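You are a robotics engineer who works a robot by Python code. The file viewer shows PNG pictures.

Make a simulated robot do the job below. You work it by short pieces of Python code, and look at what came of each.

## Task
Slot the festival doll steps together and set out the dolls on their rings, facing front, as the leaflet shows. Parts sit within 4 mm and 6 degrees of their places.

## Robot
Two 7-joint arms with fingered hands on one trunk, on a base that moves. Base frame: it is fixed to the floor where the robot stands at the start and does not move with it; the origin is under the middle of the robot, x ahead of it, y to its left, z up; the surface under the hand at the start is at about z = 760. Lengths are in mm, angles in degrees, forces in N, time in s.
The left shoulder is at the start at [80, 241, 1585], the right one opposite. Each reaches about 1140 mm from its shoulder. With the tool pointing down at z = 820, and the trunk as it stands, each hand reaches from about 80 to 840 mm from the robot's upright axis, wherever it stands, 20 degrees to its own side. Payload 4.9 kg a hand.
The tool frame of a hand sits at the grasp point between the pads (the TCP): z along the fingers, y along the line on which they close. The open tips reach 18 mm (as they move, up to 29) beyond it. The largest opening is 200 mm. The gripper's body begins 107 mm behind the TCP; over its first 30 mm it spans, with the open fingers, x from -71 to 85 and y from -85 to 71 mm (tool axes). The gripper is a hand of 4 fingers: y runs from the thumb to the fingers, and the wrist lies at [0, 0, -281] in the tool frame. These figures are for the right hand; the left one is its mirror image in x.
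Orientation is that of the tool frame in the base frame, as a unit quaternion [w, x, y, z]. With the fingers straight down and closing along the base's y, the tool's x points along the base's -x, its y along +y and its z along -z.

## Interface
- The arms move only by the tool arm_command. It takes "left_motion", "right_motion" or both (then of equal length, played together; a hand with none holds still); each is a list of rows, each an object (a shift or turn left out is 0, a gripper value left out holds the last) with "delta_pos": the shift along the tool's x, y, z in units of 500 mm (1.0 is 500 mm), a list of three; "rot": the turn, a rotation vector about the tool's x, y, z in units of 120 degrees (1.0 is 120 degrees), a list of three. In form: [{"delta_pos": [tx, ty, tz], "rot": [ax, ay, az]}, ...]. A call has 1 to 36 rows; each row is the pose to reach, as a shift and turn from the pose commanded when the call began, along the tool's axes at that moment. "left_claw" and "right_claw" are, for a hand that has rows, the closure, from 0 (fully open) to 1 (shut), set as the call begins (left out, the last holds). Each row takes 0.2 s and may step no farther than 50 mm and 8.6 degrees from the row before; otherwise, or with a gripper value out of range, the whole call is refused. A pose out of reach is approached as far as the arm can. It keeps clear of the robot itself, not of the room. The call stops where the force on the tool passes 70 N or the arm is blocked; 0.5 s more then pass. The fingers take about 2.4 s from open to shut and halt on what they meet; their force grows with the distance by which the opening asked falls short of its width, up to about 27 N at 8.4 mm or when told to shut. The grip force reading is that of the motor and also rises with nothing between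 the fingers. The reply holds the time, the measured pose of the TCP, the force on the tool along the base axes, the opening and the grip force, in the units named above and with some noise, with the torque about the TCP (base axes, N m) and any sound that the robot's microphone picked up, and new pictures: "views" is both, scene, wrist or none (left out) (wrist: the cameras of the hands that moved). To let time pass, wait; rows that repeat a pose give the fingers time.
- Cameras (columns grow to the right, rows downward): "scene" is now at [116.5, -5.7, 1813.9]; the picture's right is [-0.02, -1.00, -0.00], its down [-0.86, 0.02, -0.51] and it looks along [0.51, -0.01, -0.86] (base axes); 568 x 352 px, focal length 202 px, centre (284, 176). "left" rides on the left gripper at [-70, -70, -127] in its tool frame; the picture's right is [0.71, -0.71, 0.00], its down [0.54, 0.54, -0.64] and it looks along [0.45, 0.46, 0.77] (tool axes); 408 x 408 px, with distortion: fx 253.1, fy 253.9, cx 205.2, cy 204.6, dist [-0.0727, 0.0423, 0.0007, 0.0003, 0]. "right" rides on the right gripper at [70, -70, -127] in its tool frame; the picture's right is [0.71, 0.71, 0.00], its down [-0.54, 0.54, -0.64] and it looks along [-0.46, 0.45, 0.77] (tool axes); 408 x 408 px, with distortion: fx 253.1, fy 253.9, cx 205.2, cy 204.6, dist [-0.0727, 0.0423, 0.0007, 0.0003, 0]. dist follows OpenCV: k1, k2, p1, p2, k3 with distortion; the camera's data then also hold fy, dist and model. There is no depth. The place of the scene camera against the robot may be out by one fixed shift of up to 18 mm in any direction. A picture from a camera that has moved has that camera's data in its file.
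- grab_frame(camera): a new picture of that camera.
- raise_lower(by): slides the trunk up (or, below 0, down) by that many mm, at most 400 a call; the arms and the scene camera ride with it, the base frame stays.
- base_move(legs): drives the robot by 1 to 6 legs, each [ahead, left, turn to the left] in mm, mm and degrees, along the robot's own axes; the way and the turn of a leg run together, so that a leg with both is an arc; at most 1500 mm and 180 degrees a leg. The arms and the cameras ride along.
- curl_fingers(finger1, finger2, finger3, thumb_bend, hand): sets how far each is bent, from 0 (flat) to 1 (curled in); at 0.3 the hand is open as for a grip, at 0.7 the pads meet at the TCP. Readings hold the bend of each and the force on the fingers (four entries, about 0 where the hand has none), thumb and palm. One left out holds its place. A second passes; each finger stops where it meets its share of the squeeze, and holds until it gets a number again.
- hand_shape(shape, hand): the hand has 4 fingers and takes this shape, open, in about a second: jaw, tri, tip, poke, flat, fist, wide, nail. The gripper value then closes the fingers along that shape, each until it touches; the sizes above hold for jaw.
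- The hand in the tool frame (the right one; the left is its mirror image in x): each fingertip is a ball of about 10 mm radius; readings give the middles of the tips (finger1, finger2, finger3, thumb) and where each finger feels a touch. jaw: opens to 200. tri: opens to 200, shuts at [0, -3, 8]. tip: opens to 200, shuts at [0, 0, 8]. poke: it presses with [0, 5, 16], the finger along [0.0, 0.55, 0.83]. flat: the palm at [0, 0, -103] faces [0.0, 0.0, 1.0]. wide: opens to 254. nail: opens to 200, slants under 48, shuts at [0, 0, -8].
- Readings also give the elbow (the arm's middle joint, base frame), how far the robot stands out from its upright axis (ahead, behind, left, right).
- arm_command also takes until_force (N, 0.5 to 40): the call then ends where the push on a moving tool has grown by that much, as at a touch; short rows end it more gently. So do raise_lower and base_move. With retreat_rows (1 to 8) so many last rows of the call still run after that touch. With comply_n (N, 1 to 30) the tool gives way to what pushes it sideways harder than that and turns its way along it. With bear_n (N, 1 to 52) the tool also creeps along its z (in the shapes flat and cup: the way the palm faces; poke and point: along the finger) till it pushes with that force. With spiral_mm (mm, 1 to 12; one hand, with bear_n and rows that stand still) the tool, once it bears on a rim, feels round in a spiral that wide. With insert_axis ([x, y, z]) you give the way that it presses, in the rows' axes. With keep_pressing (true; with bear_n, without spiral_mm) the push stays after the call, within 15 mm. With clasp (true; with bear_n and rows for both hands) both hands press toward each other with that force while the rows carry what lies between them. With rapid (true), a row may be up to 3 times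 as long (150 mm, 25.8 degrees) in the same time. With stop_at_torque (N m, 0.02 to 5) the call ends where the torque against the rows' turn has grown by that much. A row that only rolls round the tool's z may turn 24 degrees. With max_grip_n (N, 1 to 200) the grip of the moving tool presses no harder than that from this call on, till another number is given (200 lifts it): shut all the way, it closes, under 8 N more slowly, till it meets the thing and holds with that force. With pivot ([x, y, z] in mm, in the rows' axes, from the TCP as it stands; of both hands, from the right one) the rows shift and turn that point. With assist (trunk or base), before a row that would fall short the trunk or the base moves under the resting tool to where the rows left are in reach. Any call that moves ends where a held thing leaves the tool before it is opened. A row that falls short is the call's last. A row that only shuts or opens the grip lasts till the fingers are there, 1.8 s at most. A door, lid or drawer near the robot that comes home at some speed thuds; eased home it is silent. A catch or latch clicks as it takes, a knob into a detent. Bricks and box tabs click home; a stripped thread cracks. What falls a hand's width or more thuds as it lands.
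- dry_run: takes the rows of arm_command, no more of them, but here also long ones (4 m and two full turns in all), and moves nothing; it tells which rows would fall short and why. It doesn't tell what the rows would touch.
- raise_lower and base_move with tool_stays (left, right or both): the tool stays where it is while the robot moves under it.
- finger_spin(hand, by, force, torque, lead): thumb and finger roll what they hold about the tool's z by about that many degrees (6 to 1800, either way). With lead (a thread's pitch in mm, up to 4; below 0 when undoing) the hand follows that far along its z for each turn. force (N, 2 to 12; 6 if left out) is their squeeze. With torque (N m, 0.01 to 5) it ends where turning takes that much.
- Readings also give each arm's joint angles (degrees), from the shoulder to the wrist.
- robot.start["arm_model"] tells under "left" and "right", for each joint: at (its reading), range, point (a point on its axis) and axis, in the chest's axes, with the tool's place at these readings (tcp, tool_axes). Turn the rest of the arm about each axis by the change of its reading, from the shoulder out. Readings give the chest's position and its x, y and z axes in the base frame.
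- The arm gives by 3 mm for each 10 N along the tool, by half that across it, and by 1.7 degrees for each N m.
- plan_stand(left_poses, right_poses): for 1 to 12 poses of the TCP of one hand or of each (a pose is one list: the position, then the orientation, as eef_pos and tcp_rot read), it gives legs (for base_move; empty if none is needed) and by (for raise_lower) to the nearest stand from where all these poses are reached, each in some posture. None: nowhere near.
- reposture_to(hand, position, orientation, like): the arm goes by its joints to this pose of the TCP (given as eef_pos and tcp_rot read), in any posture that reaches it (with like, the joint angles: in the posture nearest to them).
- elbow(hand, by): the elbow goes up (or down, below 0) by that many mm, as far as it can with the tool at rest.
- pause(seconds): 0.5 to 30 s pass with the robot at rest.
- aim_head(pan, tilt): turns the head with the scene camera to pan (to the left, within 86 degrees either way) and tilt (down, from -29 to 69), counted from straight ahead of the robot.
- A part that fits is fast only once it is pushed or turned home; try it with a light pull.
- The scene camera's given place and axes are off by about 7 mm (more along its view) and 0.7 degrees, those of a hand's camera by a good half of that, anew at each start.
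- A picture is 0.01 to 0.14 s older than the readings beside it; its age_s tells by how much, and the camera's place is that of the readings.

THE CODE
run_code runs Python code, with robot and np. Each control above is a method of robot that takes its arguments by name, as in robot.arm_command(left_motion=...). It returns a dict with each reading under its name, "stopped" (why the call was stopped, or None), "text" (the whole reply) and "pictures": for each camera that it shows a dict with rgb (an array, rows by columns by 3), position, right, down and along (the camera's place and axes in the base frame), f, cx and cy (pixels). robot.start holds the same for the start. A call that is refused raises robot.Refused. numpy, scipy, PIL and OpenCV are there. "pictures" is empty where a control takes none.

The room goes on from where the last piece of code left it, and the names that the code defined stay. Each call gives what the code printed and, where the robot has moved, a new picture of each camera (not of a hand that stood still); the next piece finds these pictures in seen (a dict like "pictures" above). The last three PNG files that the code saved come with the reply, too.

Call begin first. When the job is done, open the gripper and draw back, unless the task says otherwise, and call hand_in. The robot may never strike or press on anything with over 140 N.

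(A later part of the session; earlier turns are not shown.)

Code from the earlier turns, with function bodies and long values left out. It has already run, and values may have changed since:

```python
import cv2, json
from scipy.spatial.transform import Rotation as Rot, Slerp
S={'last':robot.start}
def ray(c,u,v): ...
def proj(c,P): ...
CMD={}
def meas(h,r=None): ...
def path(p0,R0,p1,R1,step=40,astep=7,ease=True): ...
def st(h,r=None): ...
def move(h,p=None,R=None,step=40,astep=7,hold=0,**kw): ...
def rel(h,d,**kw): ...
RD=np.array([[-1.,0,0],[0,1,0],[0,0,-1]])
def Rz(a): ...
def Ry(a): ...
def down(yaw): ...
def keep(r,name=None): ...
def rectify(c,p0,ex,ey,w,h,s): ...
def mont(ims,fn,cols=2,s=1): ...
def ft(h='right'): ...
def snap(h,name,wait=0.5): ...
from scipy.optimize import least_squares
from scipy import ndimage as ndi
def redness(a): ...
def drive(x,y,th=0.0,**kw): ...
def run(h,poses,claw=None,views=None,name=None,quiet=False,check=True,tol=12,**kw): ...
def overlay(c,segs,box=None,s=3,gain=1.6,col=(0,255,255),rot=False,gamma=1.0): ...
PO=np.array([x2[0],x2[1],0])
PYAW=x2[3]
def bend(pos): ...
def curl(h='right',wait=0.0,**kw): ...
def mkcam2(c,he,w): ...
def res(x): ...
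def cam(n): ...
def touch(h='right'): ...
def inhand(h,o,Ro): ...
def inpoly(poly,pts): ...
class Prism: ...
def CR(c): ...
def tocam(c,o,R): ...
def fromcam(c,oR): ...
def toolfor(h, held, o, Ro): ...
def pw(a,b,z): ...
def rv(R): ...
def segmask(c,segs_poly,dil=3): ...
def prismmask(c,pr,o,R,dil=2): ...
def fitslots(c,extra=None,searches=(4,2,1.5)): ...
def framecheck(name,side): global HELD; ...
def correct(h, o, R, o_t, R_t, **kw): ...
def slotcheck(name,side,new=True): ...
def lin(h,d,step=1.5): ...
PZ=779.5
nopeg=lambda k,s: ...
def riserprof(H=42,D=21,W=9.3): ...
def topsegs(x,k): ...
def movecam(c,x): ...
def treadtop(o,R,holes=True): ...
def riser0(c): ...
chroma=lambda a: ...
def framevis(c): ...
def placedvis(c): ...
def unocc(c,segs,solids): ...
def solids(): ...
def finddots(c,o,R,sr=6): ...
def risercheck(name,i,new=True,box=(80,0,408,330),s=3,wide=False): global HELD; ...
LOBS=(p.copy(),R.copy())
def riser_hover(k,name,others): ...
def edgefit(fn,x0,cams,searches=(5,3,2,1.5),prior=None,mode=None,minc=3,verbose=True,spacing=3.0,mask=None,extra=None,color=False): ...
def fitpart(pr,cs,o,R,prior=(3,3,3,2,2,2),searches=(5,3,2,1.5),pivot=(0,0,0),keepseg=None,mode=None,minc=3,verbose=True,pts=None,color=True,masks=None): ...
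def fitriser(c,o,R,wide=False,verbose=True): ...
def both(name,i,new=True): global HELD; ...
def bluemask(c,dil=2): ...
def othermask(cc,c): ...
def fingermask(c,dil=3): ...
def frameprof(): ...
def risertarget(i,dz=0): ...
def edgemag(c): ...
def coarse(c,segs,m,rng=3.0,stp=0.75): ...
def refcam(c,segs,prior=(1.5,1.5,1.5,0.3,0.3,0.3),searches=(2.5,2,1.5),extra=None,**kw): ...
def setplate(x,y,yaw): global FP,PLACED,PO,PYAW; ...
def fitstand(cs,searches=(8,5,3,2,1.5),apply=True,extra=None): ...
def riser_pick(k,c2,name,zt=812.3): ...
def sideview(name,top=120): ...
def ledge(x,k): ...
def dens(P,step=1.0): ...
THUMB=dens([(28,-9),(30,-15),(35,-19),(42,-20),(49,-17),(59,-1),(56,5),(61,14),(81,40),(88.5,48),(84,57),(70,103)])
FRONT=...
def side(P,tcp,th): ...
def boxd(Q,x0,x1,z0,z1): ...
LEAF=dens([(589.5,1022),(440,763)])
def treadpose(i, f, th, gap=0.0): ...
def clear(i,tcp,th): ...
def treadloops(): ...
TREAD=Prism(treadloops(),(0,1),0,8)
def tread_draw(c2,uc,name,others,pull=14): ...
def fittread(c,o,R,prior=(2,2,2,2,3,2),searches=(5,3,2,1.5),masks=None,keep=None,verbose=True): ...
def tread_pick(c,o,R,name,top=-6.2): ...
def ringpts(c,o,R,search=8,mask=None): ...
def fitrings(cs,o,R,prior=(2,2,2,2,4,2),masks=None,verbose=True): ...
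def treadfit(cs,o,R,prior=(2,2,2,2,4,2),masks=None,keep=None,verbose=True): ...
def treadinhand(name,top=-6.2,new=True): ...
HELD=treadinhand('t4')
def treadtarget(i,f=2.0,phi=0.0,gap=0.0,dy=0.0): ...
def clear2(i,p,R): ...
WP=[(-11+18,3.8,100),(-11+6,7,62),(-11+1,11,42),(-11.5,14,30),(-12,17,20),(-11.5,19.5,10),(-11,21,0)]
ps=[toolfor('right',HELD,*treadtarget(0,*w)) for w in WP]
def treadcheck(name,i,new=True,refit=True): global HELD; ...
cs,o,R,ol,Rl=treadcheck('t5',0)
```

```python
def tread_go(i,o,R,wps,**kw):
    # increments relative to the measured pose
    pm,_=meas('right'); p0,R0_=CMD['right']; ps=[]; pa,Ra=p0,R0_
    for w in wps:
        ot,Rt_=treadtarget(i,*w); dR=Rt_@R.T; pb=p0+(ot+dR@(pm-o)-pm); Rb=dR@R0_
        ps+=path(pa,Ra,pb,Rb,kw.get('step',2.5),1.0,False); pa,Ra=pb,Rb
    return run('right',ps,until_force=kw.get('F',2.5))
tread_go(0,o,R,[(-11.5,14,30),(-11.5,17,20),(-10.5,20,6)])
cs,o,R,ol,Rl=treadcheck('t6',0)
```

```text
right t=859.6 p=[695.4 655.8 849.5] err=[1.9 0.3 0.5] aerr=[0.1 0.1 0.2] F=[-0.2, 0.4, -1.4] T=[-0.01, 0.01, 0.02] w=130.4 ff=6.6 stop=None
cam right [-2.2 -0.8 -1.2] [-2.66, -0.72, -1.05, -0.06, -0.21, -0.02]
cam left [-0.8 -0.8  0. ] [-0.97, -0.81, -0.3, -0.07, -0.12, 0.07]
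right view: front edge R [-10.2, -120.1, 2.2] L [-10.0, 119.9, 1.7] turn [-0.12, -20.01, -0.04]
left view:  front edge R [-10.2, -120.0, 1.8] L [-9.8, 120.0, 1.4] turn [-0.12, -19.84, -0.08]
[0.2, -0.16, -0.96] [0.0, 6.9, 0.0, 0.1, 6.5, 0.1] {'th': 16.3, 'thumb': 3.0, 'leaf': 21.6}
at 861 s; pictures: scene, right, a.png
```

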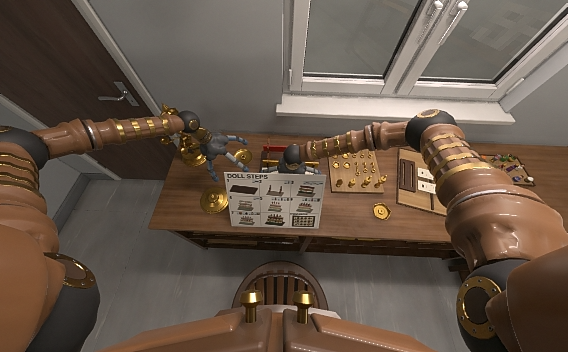

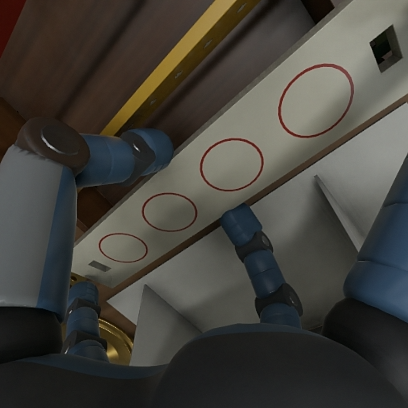

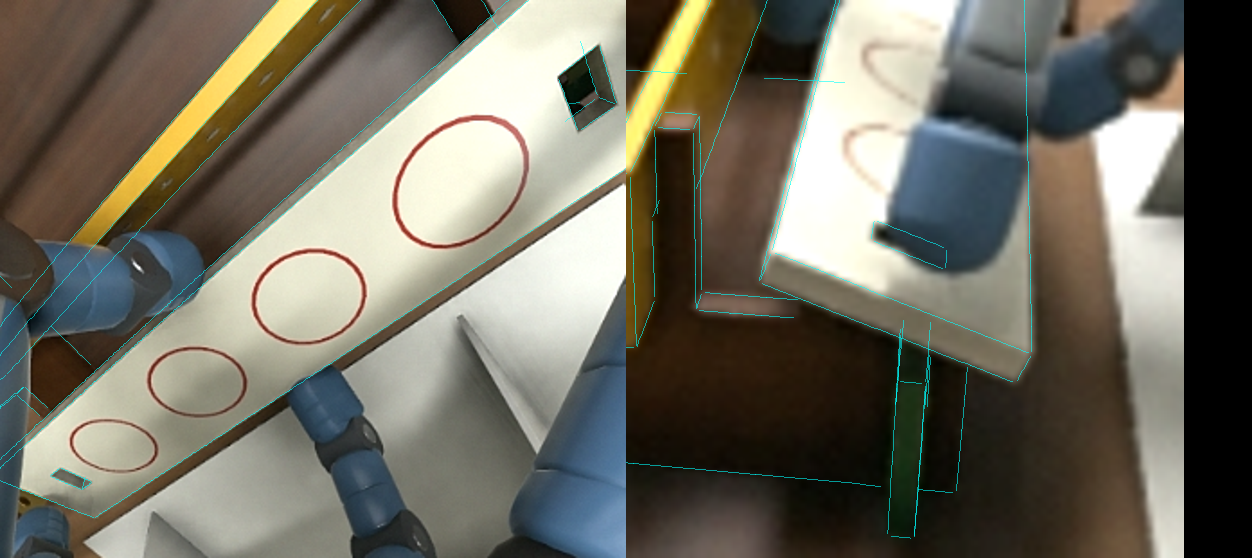

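```python
r=run('right',lin('right',[0,0,-7],0.7),until_force=1.5)
cs,o,R,ol,Rl=treadcheck('t7',0)
```

```text
right t=863.2 p=[693.3 655.6 843.2] err=[-0.2  0.1  1.2] aerr=[-0.   0.2  0.2] F=[0.2, 0.4, 0.1] T=[0.02, 0.0, -0.04] w=130.4 ff=7.3 stop=stopped in row 10 (right hand): the force on the tool changed by as much as was asked; the commanded pose now lies on the row's line, as far along as the tool got
cam right [-1.5 -0.8  0. ] [-1.32, -1.0, -0.68, -0.14, -0.22, -0.07]
cam left [-0.8 -0.8  0. ] [-1.17, -1.46, -0.27, -0.02, -0.19, 0.06]
right view: front edge R [-10.3, -118.9, -2.4] L [-10.1, 121.1, -3.3] turn [-0.22, -19.71, 0.0]
left view:  front edge R [-10.5, -118.8, -2.7] L [-10.1, 121.2, -3.4] turn [-0.2, -19.49, -0.06]
[-0.32, -0.26, -0.12] [0.0, 7.1, 0.0, 0.0, 7.0, 0.0] {'th': 16.2, 'thumb': 3.3, 'leaf': 20.1}
at 864 s; pictures: scene, right, a.png
```

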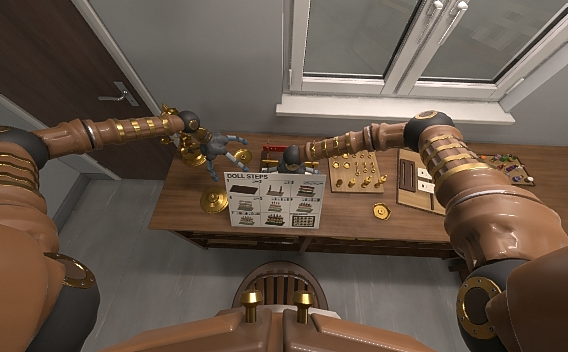

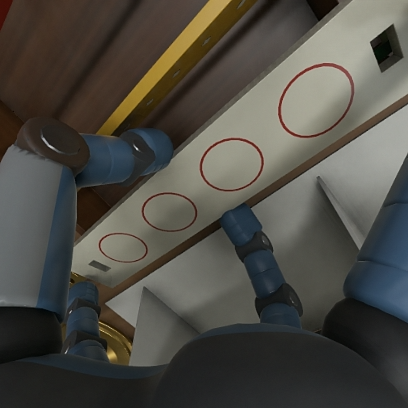

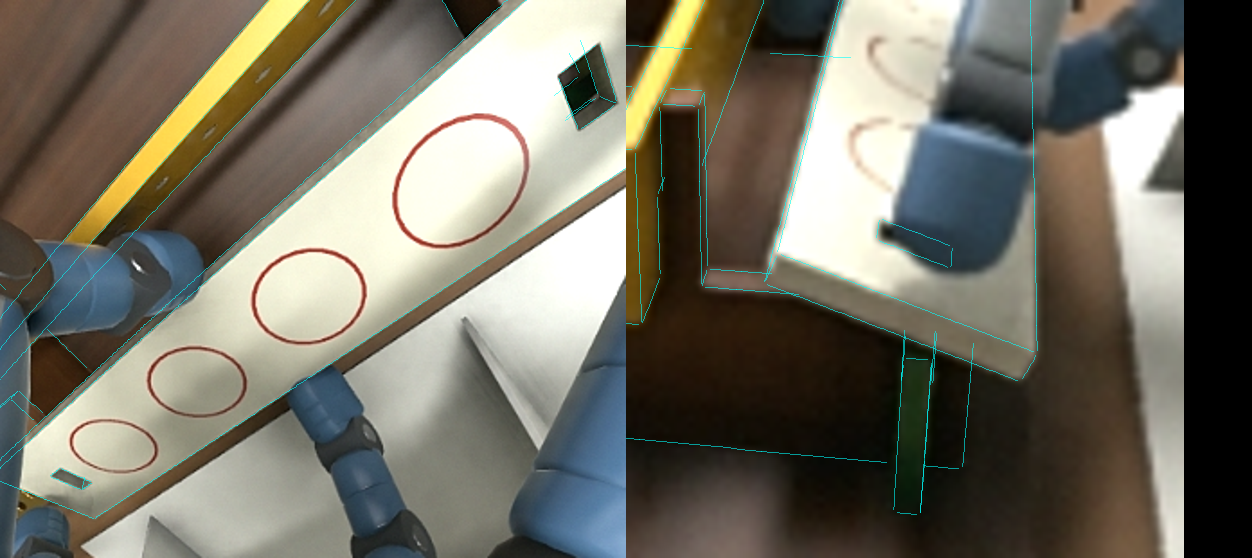

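```python
curl(finger2=bend(42),wait=0.7); print(S['last']['right_mean force'])
cs,o,R,ol,Rl=treadcheck('t8',0)
```

```text
fingers w=129.6 bend=[0.0, 0.56, 0.0, 0.6] tips=[[140.4, 0.2, -10.3], [-3.5, 44.7, 9.0], [-140.1, 0.2, -10.2], [0.2, -30.6, 6.5]] ff=[0.1, 0.9, 0.0, 0.0, 0.7, 0.0]
[0.11, -0.06, 0.68]
cam right [-0.8  0.  -1.2] [-1.05, -0.17, -0.22, -0.09, -0.26, -0.05]
cam left [-0.8 -0.8  0. ] [-0.96, -0.83, -0.36, -0.05, -0.14, 0.06]
right view: front edge R [-12.1, -119.6, -2.1] L [-5.8, 120.3, -1.4] turn [-0.05, -16.61, -1.51]
left view:  front edge R [-12.4, -119.4, -3.0] L [-6.0, 120.5, -2.5] turn [-0.1, -16.71, -1.54]
[-0.18, -0.27, 0.02] [0.1, 0.6, 0.0, 0.1, 0.5, 0.0] {'th': 16.2, 'thumb': 8.6, 'leaf': 19.7}
at 867 s; pictures: scene, a.png
```

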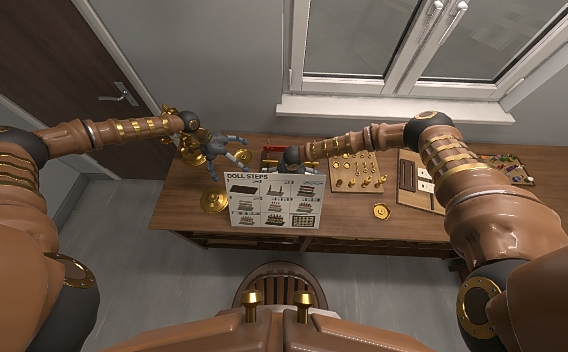

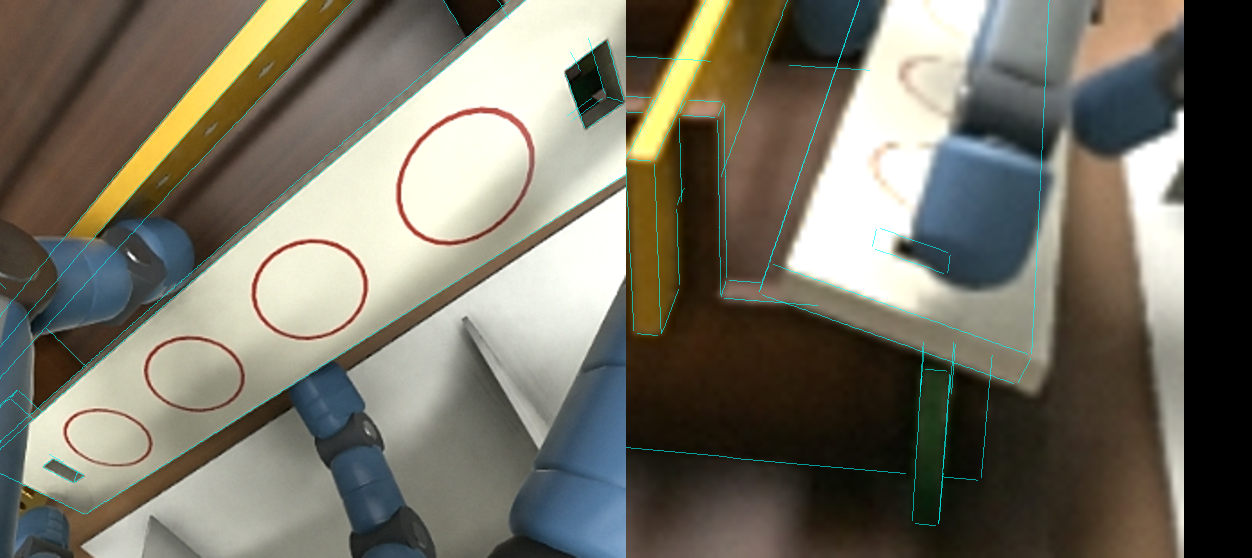

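```python
for k in range(3): keep(robot.pause(seconds=0.5)); print(ft(),touch())
cs,o,R,ol,Rl=treadcheck('t9',0)
```

```text
fingers w=132.0 bend=[0.0, 0.58, 0.0, 0.6] tips=[[140.4, 0.2, -10.3], [0.7, 39.1, 9.8], [-140.1, 0.2, -10.2], [-0.1, -38.9, 8.9]] ff=[0.0, 0.6, 0.1, 0.0, 0.1, 0.0] [None, [1.9, 29.7, 9.9], None, None]
fingers w=129.4 bend=[0.0, 0.55, 0.0, 0.6] tips=[[140.4, 0.2, -10.3], [-7.8, 45.2, 9.3], [-140.1, 0.2, -10.2], [0.1, -30.3, 5.7]] ff=[0.1, 0.6, 0.1, 0.1, 0.4, 0.0] [None, [-7.5, 37.1, 7.1], None, [-0.3, -21.4, 5.9]]
fingers w=130.8 bend=[0.0, 0.57, 0.0, 0.6] tips=[[140.4, 0.2, -10.3], [3.3, 40.5, 10.6], [-140.1, 0.2, -10.2], [0.3, -35.0, 8.1]] ff=[0.0, 1.2, 0.0, 0.0, 0.7, 0.0] [None, [3.6, 31.9, 9.6], None, [-0.8, -26.5, 8.9]]
cam right [-0.8  0.   0. ] [-0.83, -0.22, -0.22, -0.09, -0.23, -0.12]
cam left [-0.8  0.  -1.2] [-0.74, 2.14, -0.93, -0.1, 0.17, 0.02]
right view: front edge R [-25.9, -114.7, -6.1] L [2.7, 123.5, 0.6] turn [0.6, -16.79, -7.04]
left view:  front edge R [-26.3, -114.4, -7.5] L [2.5, 123.7, -1.2] turn [0.49, -16.69, -7.07]
[-0.08, -0.12, 0.15] [0.0, 1.4, 0.1, 0.0, 0.1, 0.0] {'th': 16.2, 'thumb': 5.0, 'leaf': 20.0}
at 870 s; pictures: scene, a.png
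```

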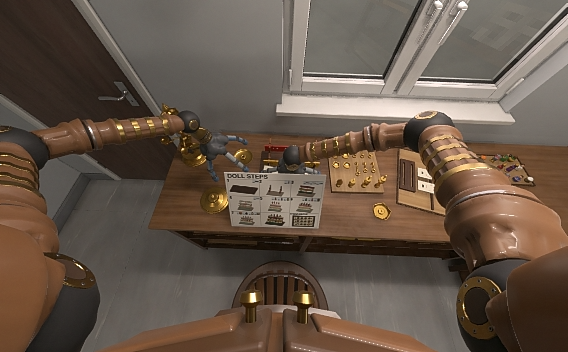

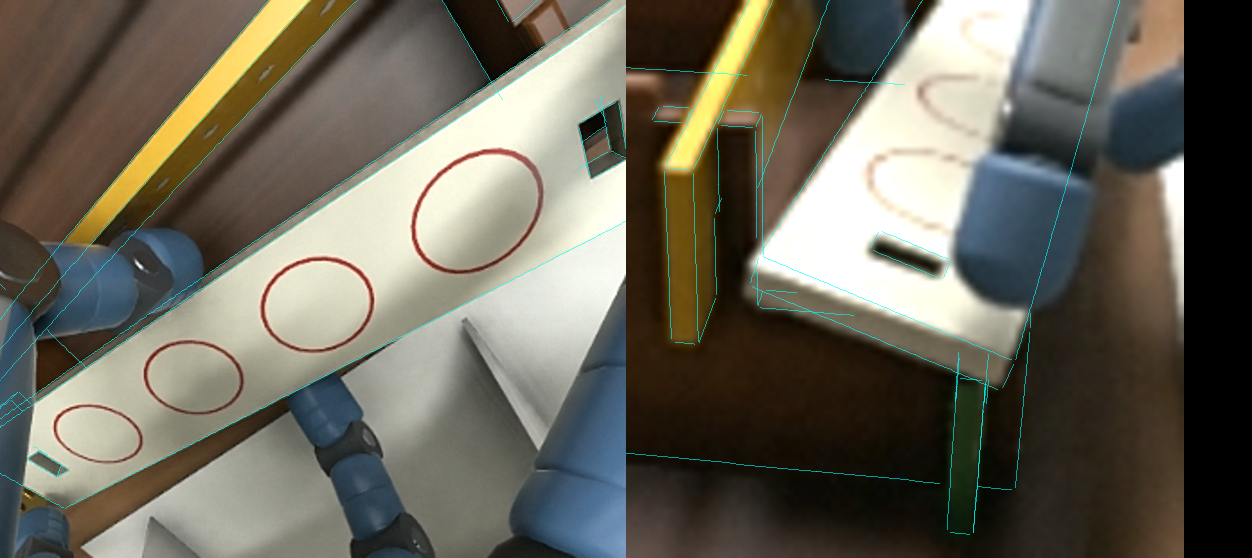

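```python
r=curl(finger2=bend(33),thumb_bend=bend(33))
print(r['text'] if isinstance(r,dict) and 'text' in r else r)
r=robot.pause(seconds=1.0)
print(r['text'])
import inspect
```

```text
fingers w=131.0 bend=[0.0, 0.58, 0.0, 0.59] tips=[[140.4, 0.2, -10.3], [1.7, 38.8, 9.7], [-140.1, 0.2, -10.2], [0.2, -36.4, 8.9]] ff=[0.0, 7.3, 0.0, 0.1, 2.4, 0.1]
time_s: 871.0
left_eef_pos: [718.3, 948.7, 926.4]
left_tcp_rot: [0.156, 0.933, -0.313, 0.08]
left_force: [0.3, 0.3, 0.9]
left_mean force: [-0.12, 0.24, 0.2]
left_ft_torque: [-0.04, -0.01, -0.01]
left_gripper_width: 198.0
left_finger_force: 0.0
left_shape: jaw
left_bend: [0.3, 0.3, 0.3, 0.31]
left_finger forces: [0.0, 0.0, 0.0, 0.0, 0.0, 0.1]
left_fingertips: [[-110.3, -0.1, 7.8], [0.4, 109.0, 7.8], [111.0, 0.4, 8.6], [0.0, -110.1, 7.3]]
left_joint angles: [54.9, 75.9, -118.2, 91.4, 89.4, -47.9, -92.5]
left_elbow: [408.9, 1267.7, 1389.0]
right_eef_pos: [692.6, 657.0, 842.2]
right_tcp_rot: [-0.099, 0.705, -0.695, 0.097]
right_force: [-3.4, 1.7, 0.6]
right_mean force: [-4.36, 1.29, 0.08]
right_ft_torque: [-0.02, 0.07, -0.08]
right_gripper_width: 131.0
right_finger_force: 5.0
right_shape: fingers
right_bend: [0.0, 0.58, 0.0, 0.59]
right_finger forces: [0.0, 7.3, 0.0, 0.1, 2.4, 0.1]
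right_fingertips: [[140.4, 0.2, -10.3], [1.7, 38.8, 9.7], [-140.1, 0.2, -10.2], [0.2, -36.4, 8.9]]
right_touch: [-, [2.4, 31.7, 11.2], -, [-1.2, -28.6, 8.6]]
right_joint angles: [23.4, 70.5, -125.0, 92.4, 46.2, -57.2, -87.7]
right_elbow: [530.3, 321.2, 1349.1]
trunk travel left (down, up): [-537.0, 303.0]
robot x, y, heading: [54.6, 691.6, 0.3]
stands out: [766.0, 300.0, 655.0, 459.0]
chest position: [60.8, 694.6, 1518.2]
chest axes: [[1.0, 0.0054, -0.0046], [-0.0054, 1.0, -0.0013], [0.0046, 0.0013, 1.0]]
head pan, tilt: [-0.1, 60.0]
time_s: 872.0
left_eef_pos: [718.3, 948.8, 926.4]
left_tcp_rot: [0.155, 0.934, -0.313, 0.08]
left_force: [-0.3, 0.4, -0.2]
left_mean force: [-0.12, 0.08, 0.1]
left_ft_torque: [0.02, -0.01, 0.0]
left_gripper_width: 198.0
left_finger_force: 0.1
left_shape: jaw
left_bend: [0.3, 0.3, 0.3, 0.31]
left_finger forces: [0.0, 0.1, 0.0, 0.0, 0.1, 0.1]
left_fingertips: [[-110.3, -0.1, 7.8], [0.4, 109.0, 7.8], [111.0, 0.4, 8.6], [0.0, -110.1, 7.3]]
left_joint angles: [55.0, 75.9, -118.2, 91.4, 89.4, -47.9, -92.5]
left_elbow: [408.9, 1267.7, 1389.0]
right_eef_pos: [692.6, 657.0, 842.2]
right_tcp_rot: [-0.099, 0.705, -0.695, 0.097]
right_force: [-4.5, 1.2, -0.7]
right_mean force: [-4.42, 1.11, 0.09]
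right_ft_torque: [0.03, 0.07, -0.08]
right_gripper_width: 131.0
right_finger_force: 5.4
right_shape: fingers
right_bend: [0.0, 0.58, 0.0, 0.59]
right_finger forces: [0.0, 7.3, 0.0, 0.1, 2.7, 0.1]
right_fingertips: [[140.4, 0.2, -10.3], [1.7, 38.8, 9.7], [-140.1, 0.2, -10.2], [0.2, -36.4, 8.9]]
right_touch: [-, [3.8, 31.7, 10.9], -, [-1.3, -27.7, 8.1]]
right_joint angles: [23.4, 70.5, -125.0, 92.4, 46.2, -57.2, -87.7]
right_elbow: [530.3, 321.2, 1349.1]
trunk travel left (down, up): [-537.0, 303.0]
robot x, y, heading: [54.6, 691.6, 0.3]
stands out: [766.0, 300.0, 655.0, 459.0]
chest position: [60.8, 694.5, 1518.2]
chest axes: [[1.0, 0.0055, -0.0046], [-0.0055, 1.0, -0.0013], [0.0046, 0.0013, 1.0]]
head pan, tilt: [-0.1, 60.0]
at 872 s; pictures: scene
```

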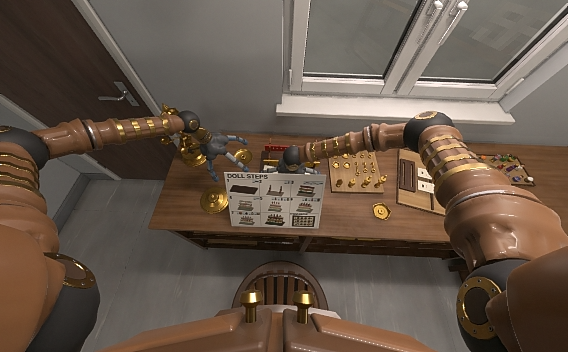

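```python
cs,o,R,ol,Rl=treadcheck('t0r1',0)
from PIL import Image
Image.fromarray(cs[0]['rgb']).resize((1020,1020),Image.LANCZOS).save('b.png')
Image.fromarray(cs[1]['rgb']).resize((1020,1020),Image.LANCZOS).save('c.png')
```

```text
cam right [ 0.8  0.  -1.2] [1.04, 0.33, 0.27, 0.1, -0.03, -0.28]
cam left [-2.2  0.8 -1.2] [-1.8, 3.14, -1.55, -0.11, 0.35, -0.1]
right view: front edge R [-29.3, -117.4, -6.1] L [7.4, 119.7, 1.2] turn [0.86, -11.74, -8.95]
left view:  front edge R [-29.0, -117.1, -7.1] L [7.8, 119.9, -0.4] turn [0.7, -11.64, -8.97]
[-4.08, 1.03, -0.1] [0.0, 7.2, 0.1, 0.1, 2.7, 0.1] {'th': 16.0, 'thumb': 0.1, 'leaf': 21.7}
at 873 s; pictures: scene, a.png, b.png, c.png
```

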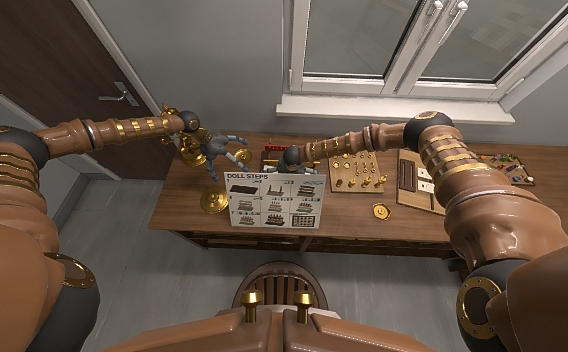

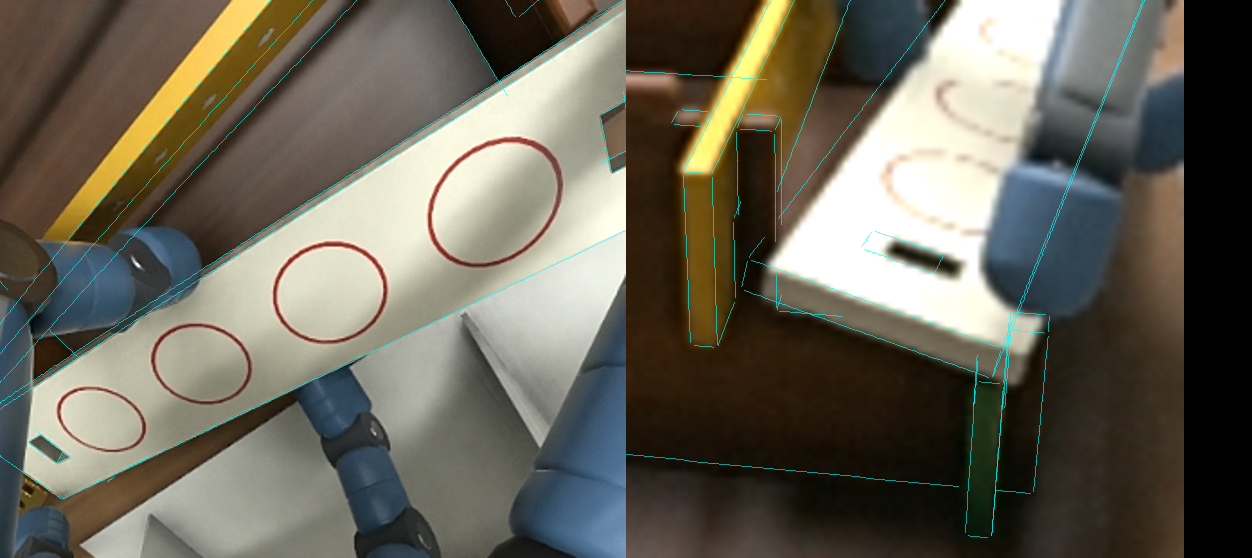

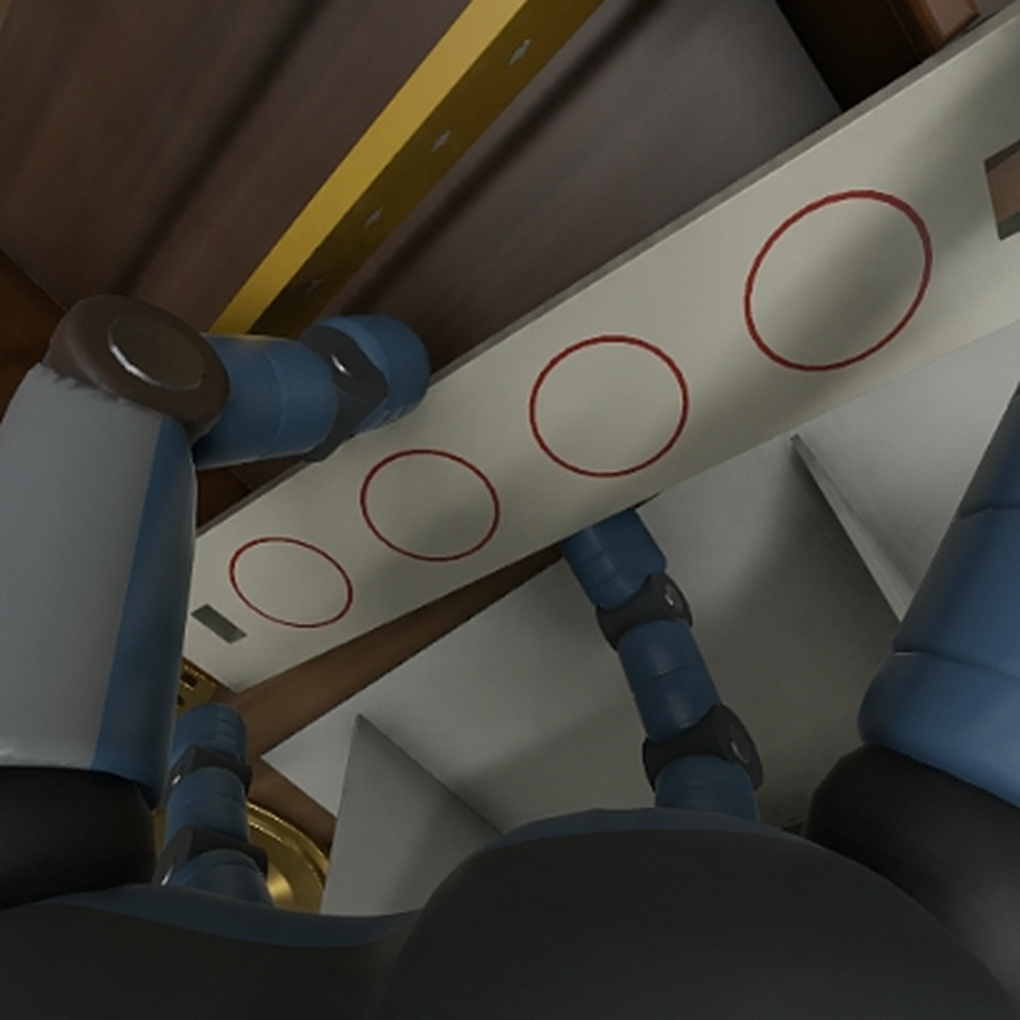

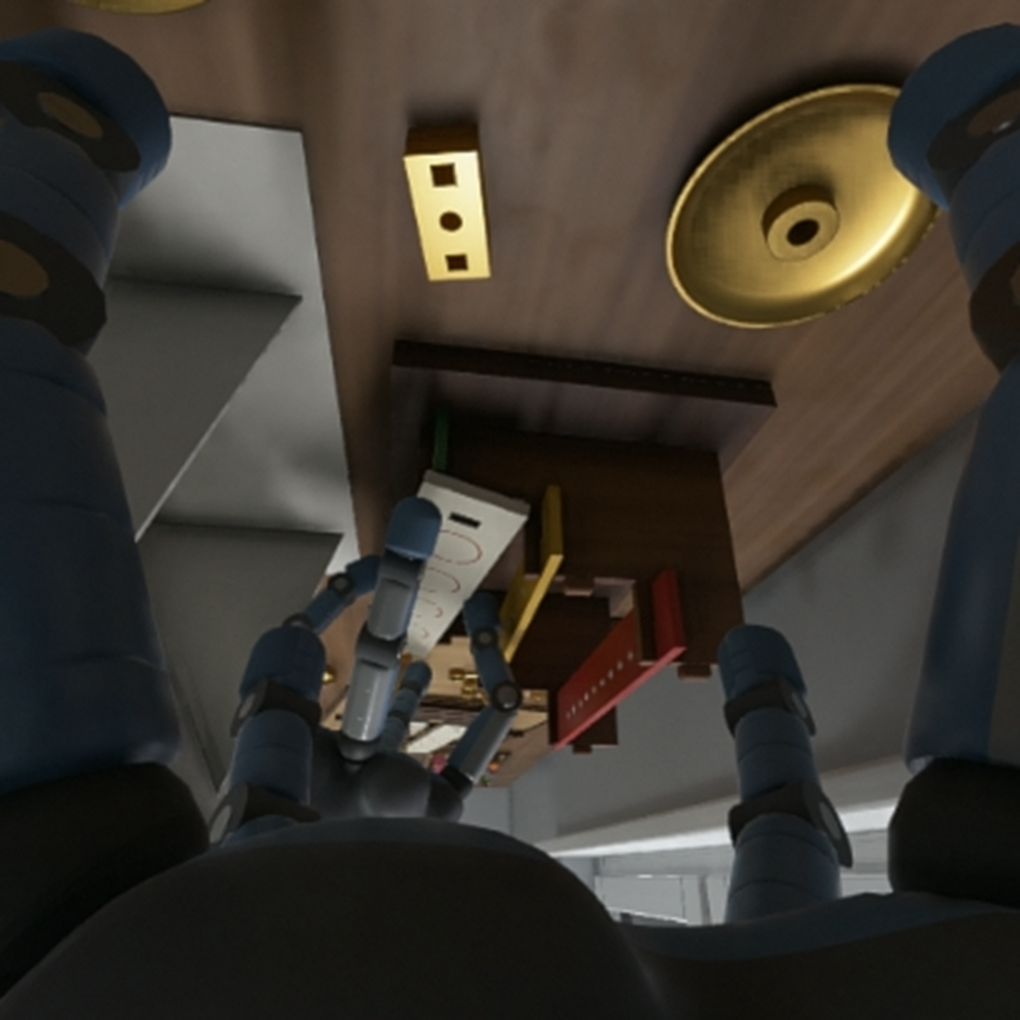

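```python
print(CMD['right'][0], meas('right')[0])
for d in [(-1.5,0,0.5),(-0.5,0,2),(-0.5,0,2.5)]:
    lin('right',d,2.5); r=keep(robot.pause(seconds=0.5)); print(r['right_eef_pos'],r['right_mean force'],r['right_ft_torque'],r['right_finger forces'],r['right_touch'])
cs,o,R,ol,Rl=treadcheck('t0r2',0)
```

```text
[693.3 655.6 843.2] [692.6 657.  842.2]
[692.6, 657.0, 842.2] [-3.95, 0.88, 0.34] [0.04, 0.03, -0.13] [0.0, 7.2, 0.1, 0.0, 2.7, 0.0] [None, [3.3, 31.6, 11.2], None, [-1.0, -28.1, 9.5]]
[692.6, 657.0, 842.2] [-4.27, 0.87, -0.26] [0.02, 0.07, -0.06] [0.0, 7.3, 0.1, 0.0, 2.8, 0.0] [None, [3.4, 31.9, 11.0], None, [-1.0, -27.9, 8.7]]
[692.6, 657.0, 842.2] [-4.33, 1.1, -0.24] [0.01, 0.05, -0.07] [0.0, 7.2, 0.0, 0.1, 2.8, 0.0] [None, [3.0, 31.7, 11.1], None, [-0.6, -28.2, 9.0]]
cam right [0.  0.8 1.2] [1.03, 0.33, 0.3, 0.11, -0.03, -0.28]
cam left [-2.2  0.8 -1.2] [-1.75, 3.12, -1.6, -0.12, 0.34, -0.11]
right view: front edge R [-29.3, -117.4, -6.1] L [7.4, 119.7, 1.3] turn [0.87, -11.74, -8.96]
left view:  front edge R [-29.0, -117.1, -7.1] L [7.8, 119.9, -0.4] turn [0.7, -11.63, -8.97]
[-3.91, 0.51, -0.2] [0.1, 7.1, 0.0, 0.1, 2.7, 0.0] {'th': 16.0, 'thumb': 0.1, 'leaf': 21.7}
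at 876 s; pictures: scene, a.png
```

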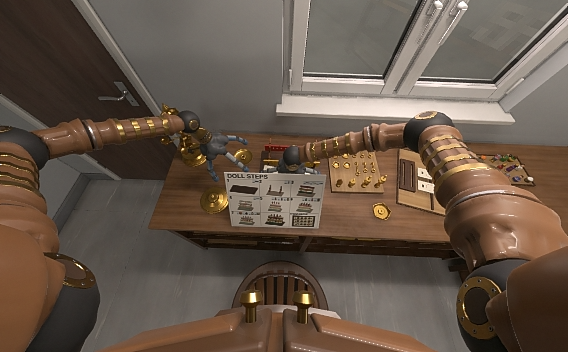

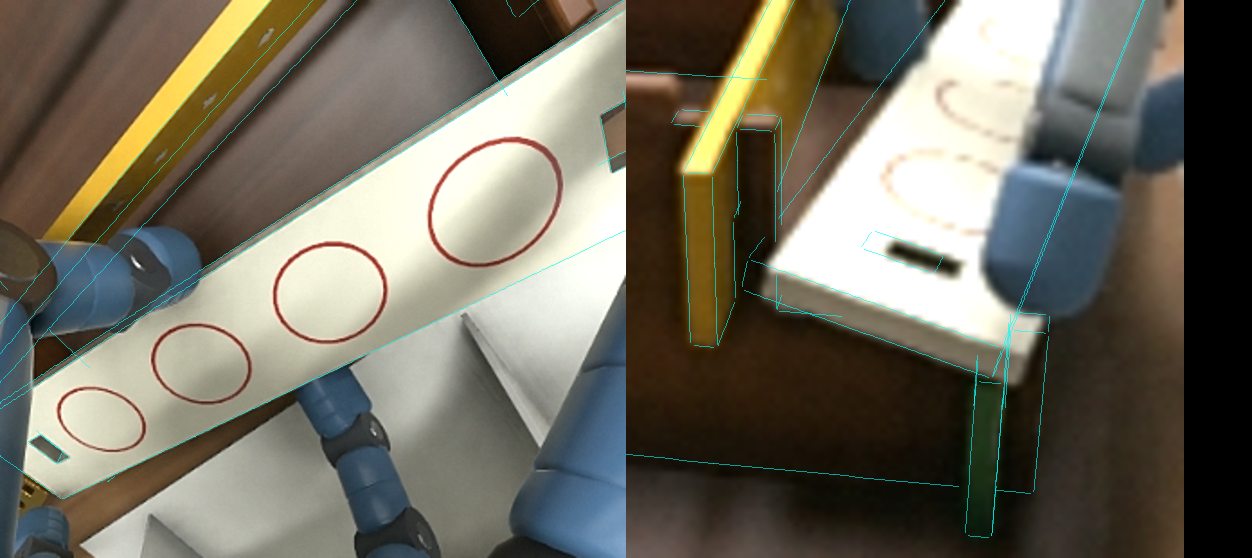

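```python
for d in [(-1.5,0,0.5),(-0.5,0,2),(-0.5,0,2.5)]:
    run('right',lin('right',d,2.5),quiet=True); r=keep(robot.pause(seconds=0.5)); print(r['right_eef_pos'],r['right_mean force'],r['right_ft_torque'],r['right_finger forces'],r['right_touch'])
cs,o,R,ol,Rl=treadcheck('t0r3',0)
```

```text
[692.2, 656.9, 844.4] [-2.36, 1.68, 0.24] [0.03, 0.02, -0.1] [0.1, 6.1, 0.1, 0.0, 3.2, 0.0] [None, [3.0, 31.0, 10.2], None, [-0.6, -28.8, 11.7]]
[690.3, 657.0, 845.8] [-4.29, 1.83, 0.6] [0.04, 0.0, -0.07] [0.0, 5.9, 0.1, 0.0, 1.6, 0.1] [None, [3.0, 28.9, 10.8], None, [-0.1, -31.2, 15.3]]
right t=878.7 p=[688.2 657.7 847.9] err=[-2.6  2.1 -0.3] aerr=[ 0.1  0.4 -0.2] F=[-3.5, 1.3, -0.2] T=[0.02, 0.03, -0.04] w=130.7 ff=1.6 stop=stopped in row 2 (right hand): the held thing left the tool; the commanded pose is now the measured one
Traceback (most recent call last):
  File "code128", line 2, in <module>
    run('right',lin('right',d,2.5),quiet=True); r=keep(robot.pause(seconds=0.5)); print(r['right_eef_pos'],r['right_mean force'],r['right_ft_torque'],r['right_finger forces'],r['right_touch'])
    ~~~^^^^^^^^^^^^^^^^^^^^^^^^^^^^^^^^^^^^^^^
  File "code40", line 18, in run
    if r['stopped'] and not any(k in kw for k in ('until_force','bear_n','comply_n','stop_at_torque')): raise Abort(r['stopped'])
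                                                                                                        ^^^^^^^^^^^^^^^^^^^^^^^^^
Abort: stopped in row 2 (right hand): the held thing left the tool; the commanded pose is now the measured one
at 879 s; pictures: scene, right
```

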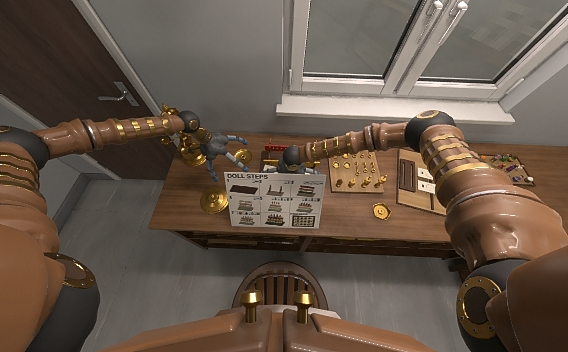

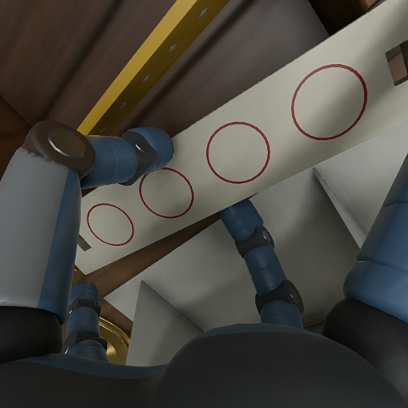

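```python
r=keep(robot.pause(seconds=0.5)); print(r['right_eef_pos'],r['right_mean force'],r['right_ft_torque'],r['right_finger forces'],r['right_touch'],r['right_fingertips'])
c=cam(snap('right','t0r4')); cl=cam(snap('left','t0r4l'))
o1,R1,sg=treadfit([c],o,R,prior=(5,5,5,4,8,4),verbose=True)
HELD=tocam(c,o1,R1)
cs,o,R,ol,Rl=treadcheck('t0r4',0,new=False)
Image.fromarray(cs[0]['rgb']).resize((1020,1020),Image.LANCZOS).save('b.png')
Image.fromarray(cs[1]['rgb'][150:320,120:290]).resize((1020,1020),Image.LANCZOS).rotate(180).save('c.png')
```

```text
[687.9, 657.8, 848.0] [-4.18, 1.07, -0.35] [0.04, 0.07, -0.04] [0.0, 4.4, 0.0, 0.0, 0.0, 0.0] [None, [3.8, 25.8, 10.1], None, None] [[140.4, 0.2, -10.3], [1.4, 32.7, 7.6], [-140.1, 0.2, -10.2], [-0.5, -33.6, 8.5]]
rings 85 [1.62, -0.68, 3.5, 0.31, 11.59, -0.62] 0.02
fit [0.04, 0.05, -0.14, 0.09, 0.13, -0.06] n 249 med 0.21 per view [249]
cam right [0.  0.8 1.2] [0.08, 1.11, 2.18, -0.04, 1.0, -0.17]
cam left [-2.2  0.8 -1.2] [-1.83, 3.2, -1.45, -0.08, 0.33, -0.1]
right view: front edge R [-32.0, -116.3, 5.3] L [8.2, 120.1, 13.7] turn [2.1, 0.97, -9.63]
left view:  front edge R [-32.0, -116.6, 6.6] L [8.3, 119.9, 15.5] turn [2.21, 0.98, -9.64]
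[-4.17, 0.78, -0.25] [0.1, 4.3, 0.0, 0.1, 0.0, 0.1] {'th': 14.6, 'thumb': 8.3, 'leaf': 21.9}
at 880 s; pictures: scene, a.png, b.png, c.png
```

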